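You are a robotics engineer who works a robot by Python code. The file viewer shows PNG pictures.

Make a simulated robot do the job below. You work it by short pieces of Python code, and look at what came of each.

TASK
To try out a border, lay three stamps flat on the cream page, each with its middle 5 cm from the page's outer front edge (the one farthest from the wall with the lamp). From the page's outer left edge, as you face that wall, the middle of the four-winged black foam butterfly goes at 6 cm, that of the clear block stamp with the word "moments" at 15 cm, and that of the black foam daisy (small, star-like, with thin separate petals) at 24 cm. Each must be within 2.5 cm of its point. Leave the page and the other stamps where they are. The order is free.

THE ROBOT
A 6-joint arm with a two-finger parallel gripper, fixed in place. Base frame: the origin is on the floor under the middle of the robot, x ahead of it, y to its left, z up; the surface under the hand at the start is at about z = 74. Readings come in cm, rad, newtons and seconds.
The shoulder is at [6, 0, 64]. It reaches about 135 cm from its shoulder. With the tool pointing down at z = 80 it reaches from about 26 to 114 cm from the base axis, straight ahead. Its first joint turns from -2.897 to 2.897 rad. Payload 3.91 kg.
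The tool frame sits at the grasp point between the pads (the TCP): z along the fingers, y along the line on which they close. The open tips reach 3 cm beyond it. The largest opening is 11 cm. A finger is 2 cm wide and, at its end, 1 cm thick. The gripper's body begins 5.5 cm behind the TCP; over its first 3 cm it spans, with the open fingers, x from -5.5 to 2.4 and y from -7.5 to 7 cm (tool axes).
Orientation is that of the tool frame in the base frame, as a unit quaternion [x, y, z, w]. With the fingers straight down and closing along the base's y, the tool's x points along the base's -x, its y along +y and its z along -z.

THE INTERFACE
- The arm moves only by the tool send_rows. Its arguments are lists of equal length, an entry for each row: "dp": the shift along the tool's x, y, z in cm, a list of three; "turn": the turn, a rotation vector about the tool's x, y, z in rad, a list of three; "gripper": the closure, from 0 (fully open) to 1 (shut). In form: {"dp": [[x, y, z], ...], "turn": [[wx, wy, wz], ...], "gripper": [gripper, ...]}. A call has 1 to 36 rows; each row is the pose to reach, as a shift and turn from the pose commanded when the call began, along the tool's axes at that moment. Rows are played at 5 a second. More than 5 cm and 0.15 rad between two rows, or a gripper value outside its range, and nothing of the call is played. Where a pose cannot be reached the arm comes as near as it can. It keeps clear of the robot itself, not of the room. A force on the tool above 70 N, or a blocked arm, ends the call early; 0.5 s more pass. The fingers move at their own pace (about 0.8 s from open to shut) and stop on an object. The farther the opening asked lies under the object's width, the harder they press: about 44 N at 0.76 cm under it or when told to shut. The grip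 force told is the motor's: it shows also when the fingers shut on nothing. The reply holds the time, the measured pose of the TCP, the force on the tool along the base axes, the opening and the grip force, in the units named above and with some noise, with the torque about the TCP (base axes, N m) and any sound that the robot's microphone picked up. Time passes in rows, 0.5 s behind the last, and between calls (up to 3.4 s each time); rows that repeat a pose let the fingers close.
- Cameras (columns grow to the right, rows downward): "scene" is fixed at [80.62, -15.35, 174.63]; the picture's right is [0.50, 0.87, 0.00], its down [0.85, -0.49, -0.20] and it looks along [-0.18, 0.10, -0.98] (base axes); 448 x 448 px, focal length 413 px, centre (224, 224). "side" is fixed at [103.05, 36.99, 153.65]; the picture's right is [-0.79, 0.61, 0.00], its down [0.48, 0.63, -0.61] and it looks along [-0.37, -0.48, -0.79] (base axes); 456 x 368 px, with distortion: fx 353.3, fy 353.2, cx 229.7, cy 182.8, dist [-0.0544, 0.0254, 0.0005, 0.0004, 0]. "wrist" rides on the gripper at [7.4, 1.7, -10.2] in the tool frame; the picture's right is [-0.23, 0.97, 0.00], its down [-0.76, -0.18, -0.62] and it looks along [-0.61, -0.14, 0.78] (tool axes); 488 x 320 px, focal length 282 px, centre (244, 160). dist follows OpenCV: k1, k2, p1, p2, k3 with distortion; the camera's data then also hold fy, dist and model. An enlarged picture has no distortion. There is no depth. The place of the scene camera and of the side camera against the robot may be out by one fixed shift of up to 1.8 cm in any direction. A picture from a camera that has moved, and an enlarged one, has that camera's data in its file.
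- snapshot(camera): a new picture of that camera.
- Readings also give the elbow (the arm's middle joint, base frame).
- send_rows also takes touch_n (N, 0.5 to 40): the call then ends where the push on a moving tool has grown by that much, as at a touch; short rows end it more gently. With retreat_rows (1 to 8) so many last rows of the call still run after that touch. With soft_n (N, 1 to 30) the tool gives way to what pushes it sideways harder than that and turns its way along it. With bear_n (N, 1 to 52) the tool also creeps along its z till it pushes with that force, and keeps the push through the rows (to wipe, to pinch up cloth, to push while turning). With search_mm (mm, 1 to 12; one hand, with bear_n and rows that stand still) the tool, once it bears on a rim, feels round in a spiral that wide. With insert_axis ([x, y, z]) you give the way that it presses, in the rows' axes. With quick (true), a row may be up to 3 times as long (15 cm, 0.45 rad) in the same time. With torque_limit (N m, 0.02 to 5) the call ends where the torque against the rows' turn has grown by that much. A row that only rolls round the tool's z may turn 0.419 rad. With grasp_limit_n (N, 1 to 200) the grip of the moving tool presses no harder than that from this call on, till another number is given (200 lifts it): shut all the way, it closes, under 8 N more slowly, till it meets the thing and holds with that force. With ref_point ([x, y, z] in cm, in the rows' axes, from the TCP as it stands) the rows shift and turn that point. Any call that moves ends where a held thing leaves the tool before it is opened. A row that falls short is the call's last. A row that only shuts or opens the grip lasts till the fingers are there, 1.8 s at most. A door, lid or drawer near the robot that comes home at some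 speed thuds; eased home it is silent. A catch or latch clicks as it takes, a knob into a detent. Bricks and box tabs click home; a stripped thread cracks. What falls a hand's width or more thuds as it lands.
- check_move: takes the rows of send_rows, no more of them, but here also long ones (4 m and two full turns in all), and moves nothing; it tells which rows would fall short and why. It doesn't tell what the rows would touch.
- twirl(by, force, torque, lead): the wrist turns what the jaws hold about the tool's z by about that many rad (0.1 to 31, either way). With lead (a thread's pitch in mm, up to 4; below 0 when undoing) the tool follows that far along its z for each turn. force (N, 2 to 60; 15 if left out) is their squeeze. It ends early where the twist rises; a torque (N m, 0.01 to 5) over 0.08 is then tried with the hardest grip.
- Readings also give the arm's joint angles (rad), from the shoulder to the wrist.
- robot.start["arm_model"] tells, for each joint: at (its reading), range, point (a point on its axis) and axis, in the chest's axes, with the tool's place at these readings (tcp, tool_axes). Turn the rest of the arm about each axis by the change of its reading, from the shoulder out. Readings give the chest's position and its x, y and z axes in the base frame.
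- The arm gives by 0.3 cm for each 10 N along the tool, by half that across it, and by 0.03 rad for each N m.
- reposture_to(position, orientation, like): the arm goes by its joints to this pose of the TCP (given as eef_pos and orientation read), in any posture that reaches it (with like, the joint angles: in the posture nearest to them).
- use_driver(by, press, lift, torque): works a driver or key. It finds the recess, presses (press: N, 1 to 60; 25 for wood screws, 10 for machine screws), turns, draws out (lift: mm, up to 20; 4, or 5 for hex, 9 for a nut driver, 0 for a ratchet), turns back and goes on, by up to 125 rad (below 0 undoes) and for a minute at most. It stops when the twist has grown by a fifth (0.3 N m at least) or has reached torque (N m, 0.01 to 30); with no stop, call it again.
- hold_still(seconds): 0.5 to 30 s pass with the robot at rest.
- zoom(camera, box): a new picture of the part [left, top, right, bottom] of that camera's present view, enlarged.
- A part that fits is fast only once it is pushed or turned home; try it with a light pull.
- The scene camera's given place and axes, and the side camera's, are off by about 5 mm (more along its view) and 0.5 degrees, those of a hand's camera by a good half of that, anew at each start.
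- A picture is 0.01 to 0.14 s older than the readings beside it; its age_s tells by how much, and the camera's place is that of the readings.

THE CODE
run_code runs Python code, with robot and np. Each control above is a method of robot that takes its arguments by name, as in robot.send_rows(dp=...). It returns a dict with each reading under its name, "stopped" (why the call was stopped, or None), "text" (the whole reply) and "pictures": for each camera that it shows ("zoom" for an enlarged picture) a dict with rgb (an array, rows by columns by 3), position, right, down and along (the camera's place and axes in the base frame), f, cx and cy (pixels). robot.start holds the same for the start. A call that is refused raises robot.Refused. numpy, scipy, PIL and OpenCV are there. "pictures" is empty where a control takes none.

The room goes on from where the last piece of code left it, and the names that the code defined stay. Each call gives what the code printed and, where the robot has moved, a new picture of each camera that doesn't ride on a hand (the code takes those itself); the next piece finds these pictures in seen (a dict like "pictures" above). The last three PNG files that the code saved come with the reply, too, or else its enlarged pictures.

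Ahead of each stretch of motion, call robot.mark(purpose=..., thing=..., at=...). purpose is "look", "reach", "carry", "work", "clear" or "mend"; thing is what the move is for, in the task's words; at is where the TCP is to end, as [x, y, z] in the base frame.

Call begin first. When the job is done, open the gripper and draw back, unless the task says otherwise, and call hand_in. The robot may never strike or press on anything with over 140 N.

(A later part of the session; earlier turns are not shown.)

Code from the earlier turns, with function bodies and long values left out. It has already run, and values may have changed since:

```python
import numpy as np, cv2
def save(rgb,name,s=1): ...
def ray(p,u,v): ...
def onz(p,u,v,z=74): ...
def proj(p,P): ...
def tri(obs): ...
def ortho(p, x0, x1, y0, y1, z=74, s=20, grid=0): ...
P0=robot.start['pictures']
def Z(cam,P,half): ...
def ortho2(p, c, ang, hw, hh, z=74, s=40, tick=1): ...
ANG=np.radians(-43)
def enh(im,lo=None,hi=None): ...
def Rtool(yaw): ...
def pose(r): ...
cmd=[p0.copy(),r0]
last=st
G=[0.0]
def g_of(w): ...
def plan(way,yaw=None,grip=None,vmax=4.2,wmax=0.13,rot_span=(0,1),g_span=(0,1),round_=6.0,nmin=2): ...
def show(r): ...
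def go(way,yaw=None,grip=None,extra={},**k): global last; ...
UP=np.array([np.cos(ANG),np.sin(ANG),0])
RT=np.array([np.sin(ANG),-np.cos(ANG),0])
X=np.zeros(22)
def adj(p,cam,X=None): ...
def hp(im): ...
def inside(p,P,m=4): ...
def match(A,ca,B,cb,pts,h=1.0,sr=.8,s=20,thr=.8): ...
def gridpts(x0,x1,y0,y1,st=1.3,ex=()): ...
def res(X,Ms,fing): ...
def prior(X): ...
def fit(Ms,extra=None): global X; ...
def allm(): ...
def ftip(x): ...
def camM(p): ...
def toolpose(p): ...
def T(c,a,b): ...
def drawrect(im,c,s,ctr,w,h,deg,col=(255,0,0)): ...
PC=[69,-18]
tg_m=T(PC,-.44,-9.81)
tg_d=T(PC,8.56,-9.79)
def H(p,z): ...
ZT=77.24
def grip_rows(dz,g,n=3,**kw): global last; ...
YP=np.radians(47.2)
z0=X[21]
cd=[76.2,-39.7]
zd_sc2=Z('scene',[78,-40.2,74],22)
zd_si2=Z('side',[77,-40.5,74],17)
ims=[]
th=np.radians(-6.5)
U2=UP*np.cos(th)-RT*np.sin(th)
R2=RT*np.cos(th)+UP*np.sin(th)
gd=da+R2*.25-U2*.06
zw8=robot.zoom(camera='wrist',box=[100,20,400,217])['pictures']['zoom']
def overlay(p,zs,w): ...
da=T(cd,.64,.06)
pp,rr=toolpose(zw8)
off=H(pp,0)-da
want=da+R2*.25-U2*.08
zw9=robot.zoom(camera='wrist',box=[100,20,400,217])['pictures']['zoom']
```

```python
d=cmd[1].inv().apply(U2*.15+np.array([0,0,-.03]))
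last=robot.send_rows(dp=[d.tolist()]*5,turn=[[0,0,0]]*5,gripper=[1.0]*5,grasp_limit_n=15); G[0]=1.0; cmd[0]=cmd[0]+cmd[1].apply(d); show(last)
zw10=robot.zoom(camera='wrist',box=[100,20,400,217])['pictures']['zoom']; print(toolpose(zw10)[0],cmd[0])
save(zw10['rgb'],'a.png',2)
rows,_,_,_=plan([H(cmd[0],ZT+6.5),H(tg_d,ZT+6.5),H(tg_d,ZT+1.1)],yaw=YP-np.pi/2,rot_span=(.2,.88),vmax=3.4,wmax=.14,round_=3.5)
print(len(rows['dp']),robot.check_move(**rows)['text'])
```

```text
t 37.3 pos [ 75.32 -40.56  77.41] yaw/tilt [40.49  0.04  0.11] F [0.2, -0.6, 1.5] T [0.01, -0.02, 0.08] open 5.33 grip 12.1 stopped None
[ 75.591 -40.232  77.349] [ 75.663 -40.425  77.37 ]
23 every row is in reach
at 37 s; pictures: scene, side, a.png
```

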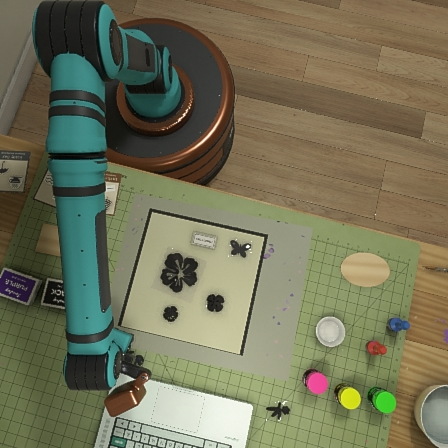

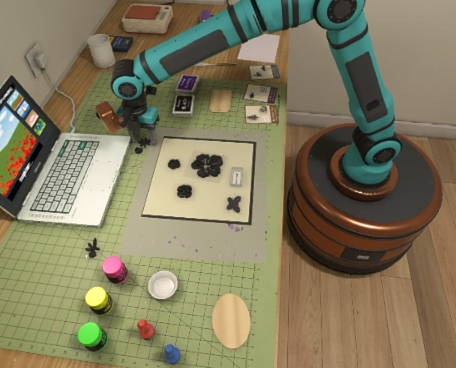

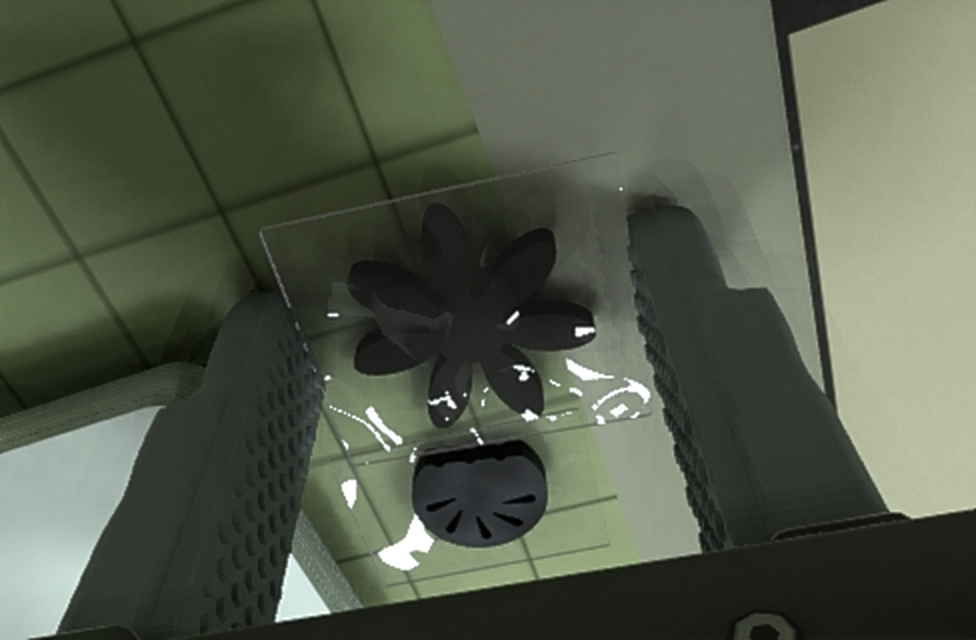

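```python
td=tg_d-UP*.22
robot.mark(purpose='carry',thing='black foam daisy',at=H(td,ZT+.22).tolist())
go([H(cmd[0],ZT+6.5),H(td,ZT+6.5),H(td,ZT+1.1)],yaw=YP-np.pi/2,rot_span=(.2,.88),vmax=3.4,wmax=.14,round_=3.5)
zw11=robot.zoom(camera='wrist',box=[70,0,420,230])['pictures']['zoom']; print(toolpose(zw11)[0],cmd[0])
save(zw11['rgb'],'a.png',2)
save(ortho2(adj(zw11,'wrist'),tg_d,ANG,9,9,X[21]+.15,s=45),'b.png')
```

```text
t 42.4 pos [ 55.56 -17.49  78.29] yaw/tilt [-42.71   0.02  -0.36] F [0.0, 0.1, 0.3] T [0.01, 0.01, 0.02] open 5.33 grip 11.8 stopped None
[ 55.579 -17.438  78.256] [ 55.841 -17.434  78.34 ]
at 42 s; pictures: scene, side, a.png, b.png
```

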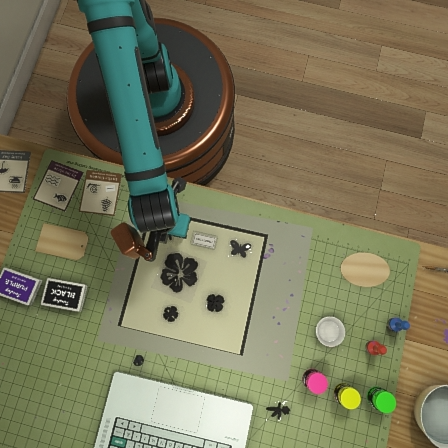

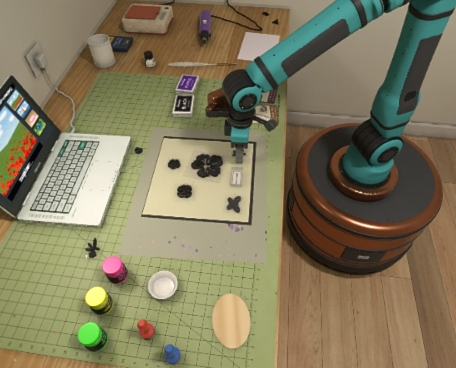

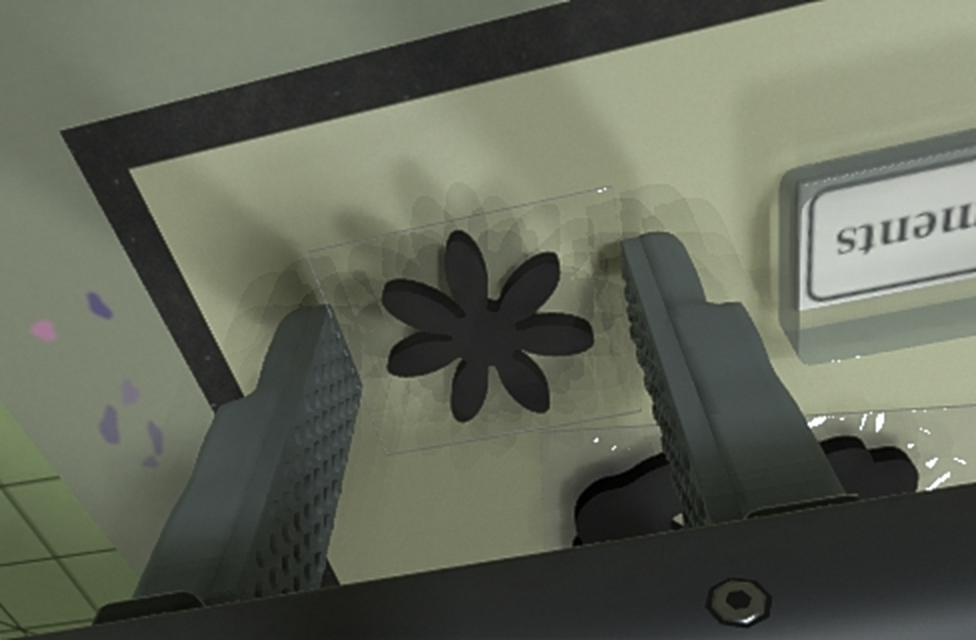

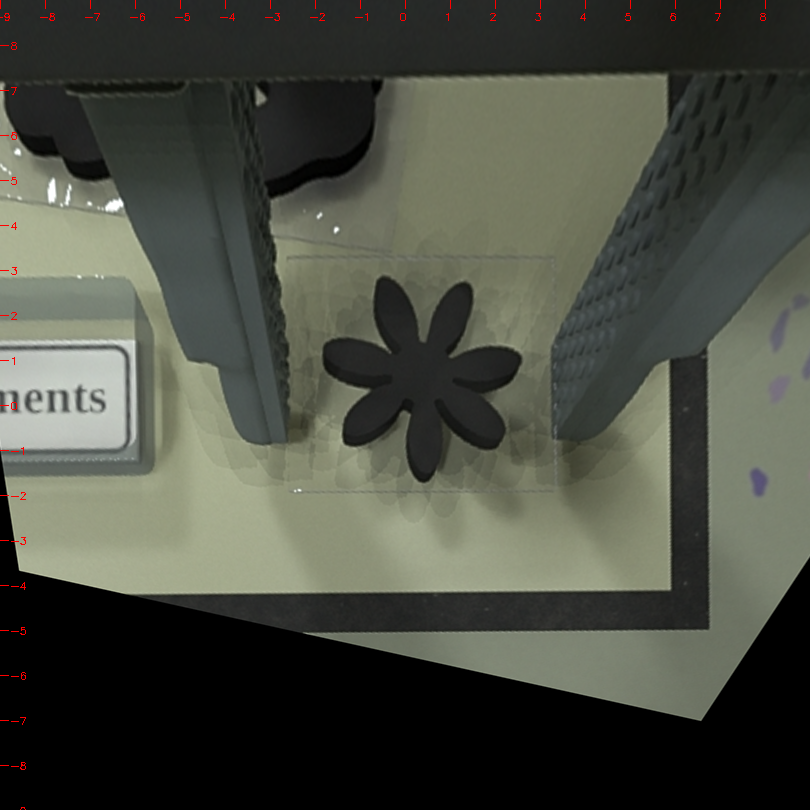

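```python
go([H(td,ZT+.08)],vmax=.22,extra=dict(touch_n=2.5))
zw12=robot.zoom(camera='wrist',box=[70,0,420,230])['pictures']['zoom']; print(toolpose(zw12)[0],cmd[0])
save(zw12['rgb'],'a.png',2)
```

```text
time: 44.4
eef_pos: [55.6, -17.46, 77.44]
orientation: [0.364, 0.931, -0.002, 0.002]
wrist_force: [-0.6, 0.5, 1.0]
ft_torque: [0.02, -0.04, -0.01]
opening: 5.33
grasp_force: 11.8
joint angles: [0.337, -0.019, 0.0, 2.15, -0.003, 1.004, 0.412]
elbow: [9.31, -1.15, 123.51]
joints allow a turn about the tool's z of: [2.618, -3.316]
chest position: [6.14, -0.08, 64.0]
chest axes: [[1.0, 0.0, -0.0026], [0.0, 1.0, 0.0006], [0.0026, -0.0006, 1.0]]
stopped in row 7: the force on the tool changed by as much as was asked; the commanded pose now lies on the row's line, as far along as the tool got
t 44.4 pos [ 55.6  -17.46  77.44] yaw/tilt [-42.71  -0.13  -0.3 ] F [-0.6, 0.5, 1.0] T [0.02, -0.04, -0.01] open 5.33 grip 11.8 stopped stopped in row 7: the force on the tool changed by as much as was asked; the commanded pose now lies on the row's line, as far along as the tool got
[ 55.547 -17.459  77.5  ] [ 55.6  -17.46  77.44]
at 44 s; pictures: scene, side, a.png
```

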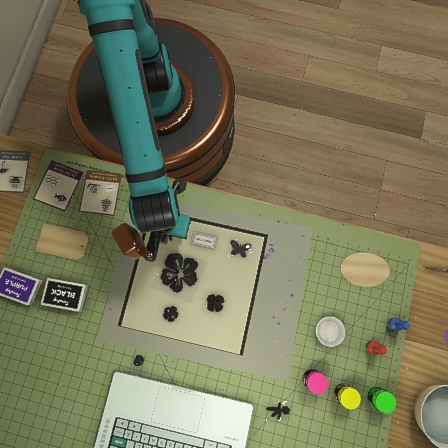

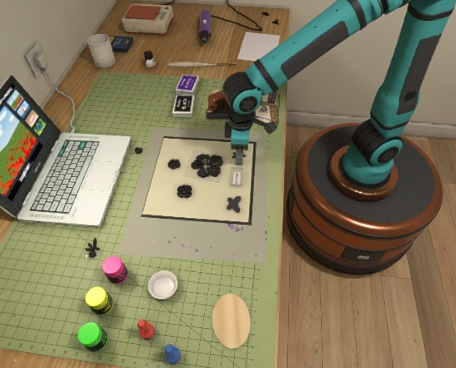

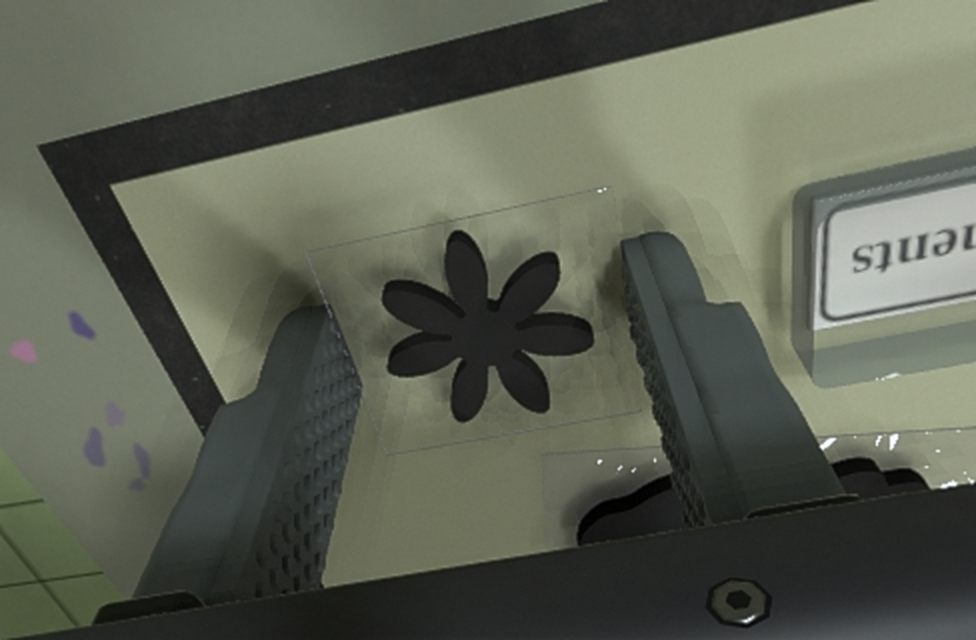

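```python
end=np.array([46.,-21.,96.])
robot.mark(purpose='clear',thing='black foam daisy',at=end.tolist())
grip_rows(.04,g_of(6.4),n=2)
go([H(cmd[0],ZT+10),end],grip=0.0,g_span=(.45,.95),vmax=3.8,round_=6)
zs=Z('scene',[70,-18,74],85); zi=Z('side',[70,-18,74],80)
save(np.hstack([ortho2(adj(p,k),PC,ANG,17,17,z0+.15,s=22,tick=1) for p,k in((zs,'scene'),(zi,'side'))]),'a.png')
zs2=Z('scene',[63.4,-11.3,74],66); zi2=Z('side',[62.8,-11.3,74],60)
save(np.vstack([ortho2(adj(p,k),tg_m,ANG,16.5,6.5,z0+.4,s=40,tick=1) for p,k in((zs2,'scene'),(zi2,'side'))]),'b.png')
a=P0['scene']['rgb']; b=robot.snapshot(camera='scene')['pictures']['scene']['rgb']
save(np.hstack([a,b]),'c.png',1.6)
```

```text
t 45.3 pos [ 55.64 -17.53  77.61] yaw/tilt [-42.71  -0.02  -0.26] F [0.3, 0.0, 0.0] T [0.01, 0.02, -0.03] open 6.44 grip 0.1 stopped None
t 47.6 pos [ 46.04 -21.    95.96] yaw/tilt [-42.82   0.06   0.15] F [-0.7, -0.1, -0.5] T [-0.03, -0.01, 0.04] open 10.81 grip 0.1 stopped None
at 48 s; pictures: scene, side, a.png, b.png, c.png
```

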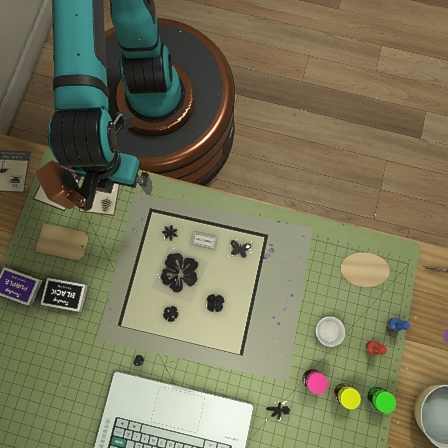

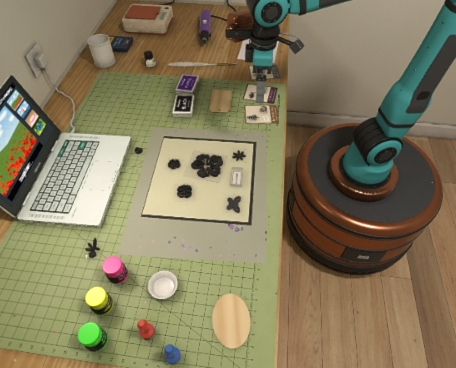

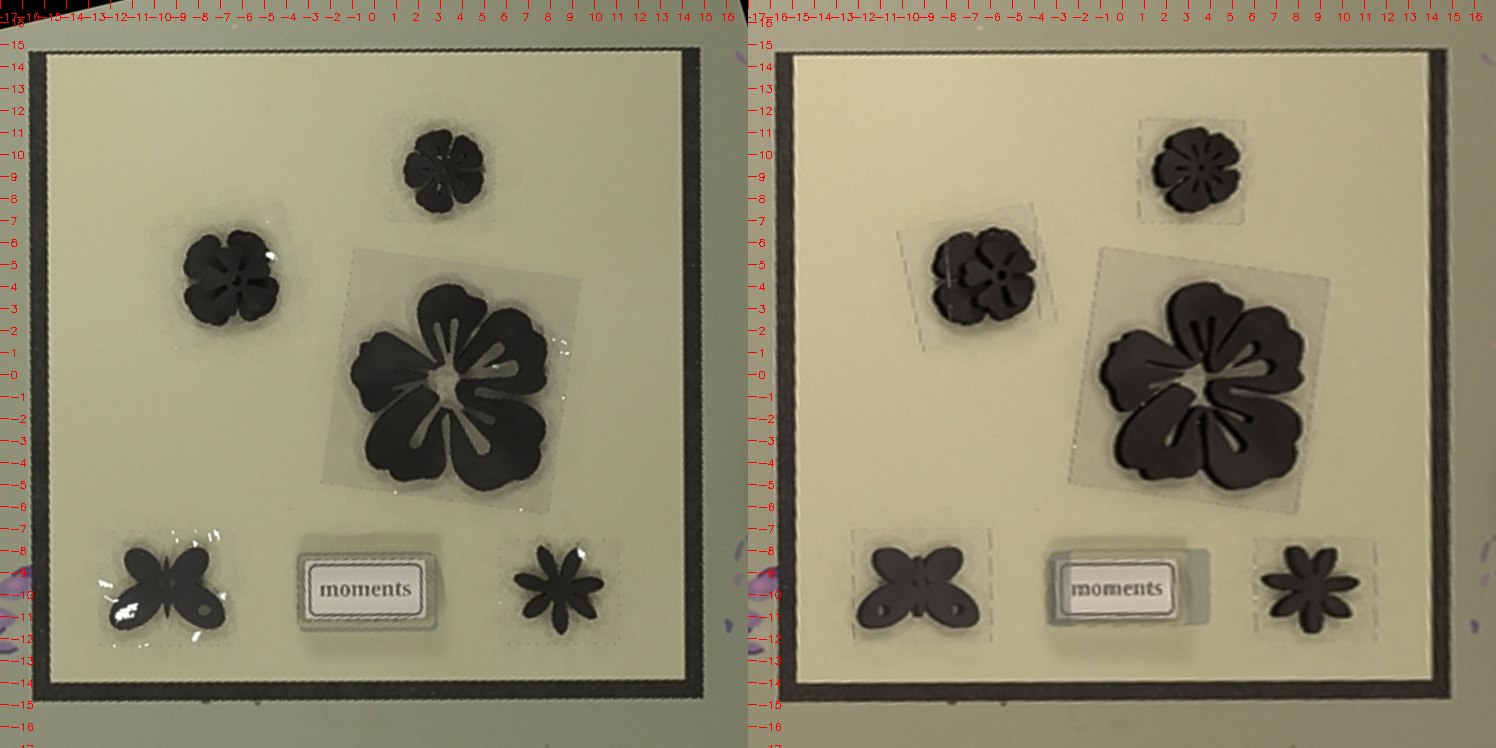

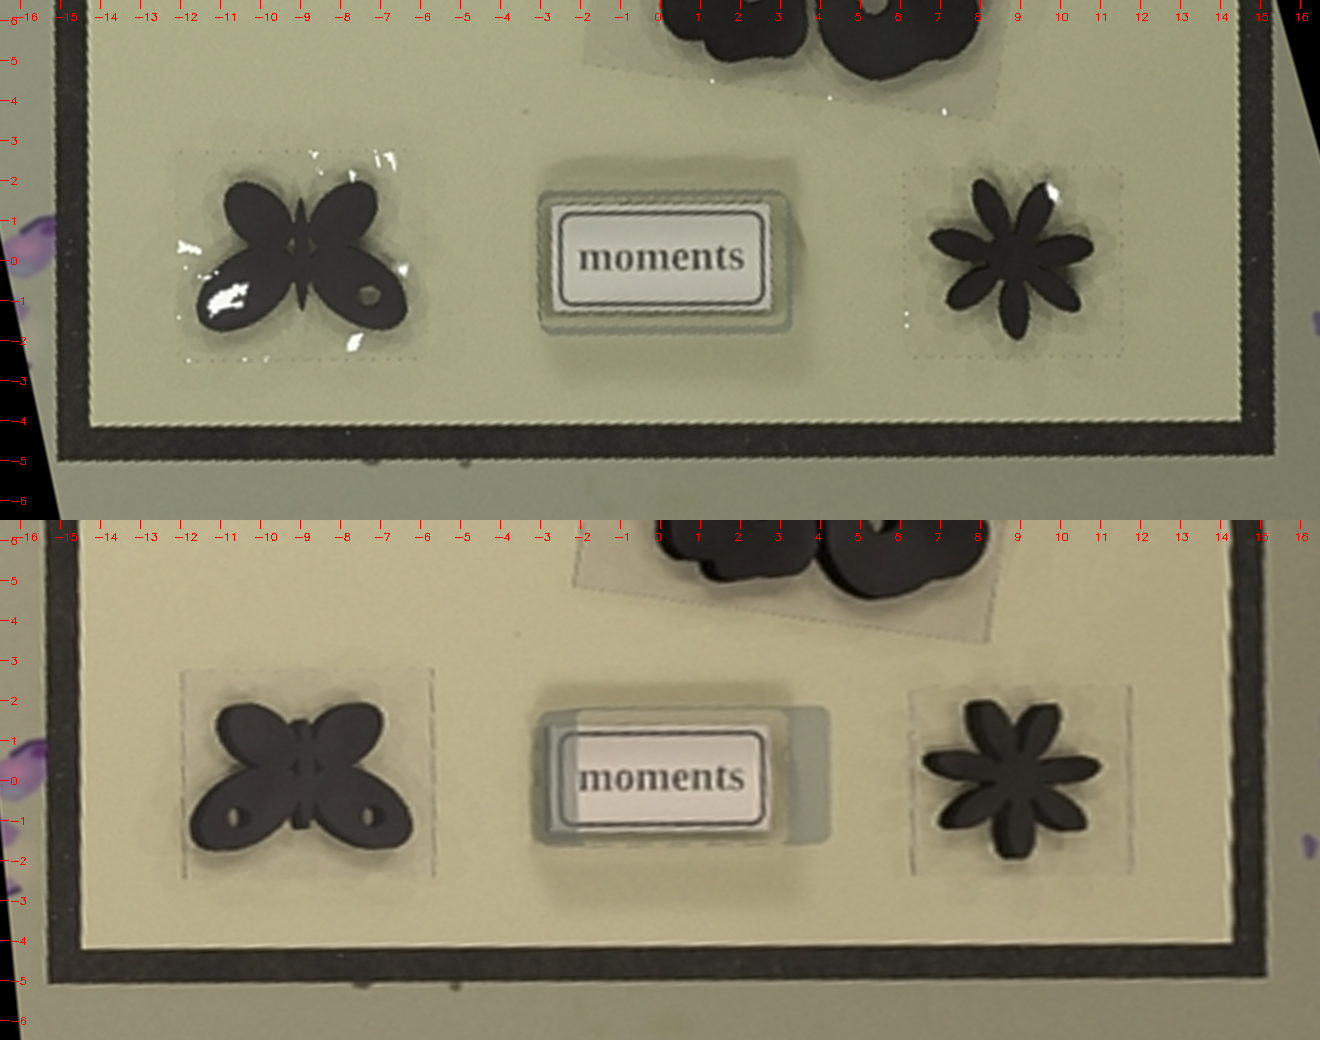

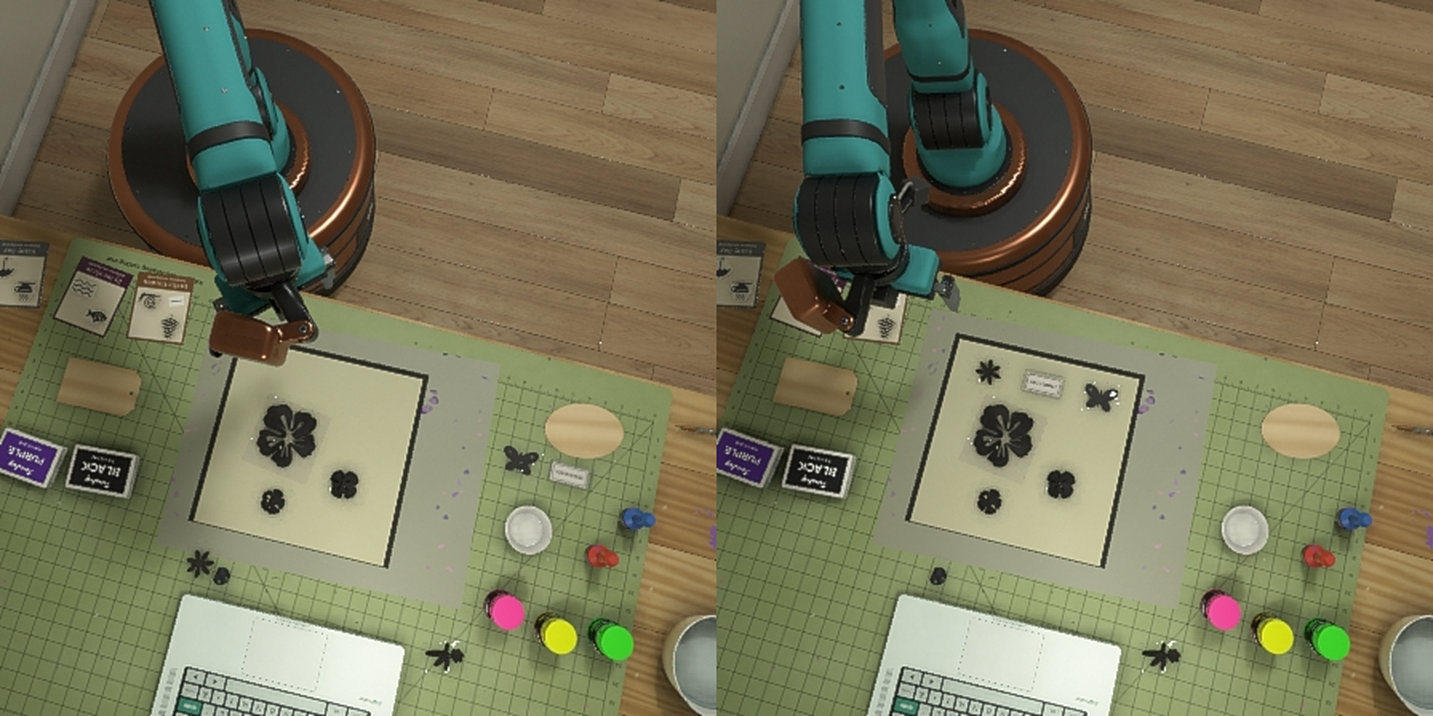

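Request:
hand_in()

```text
Handed in.
```

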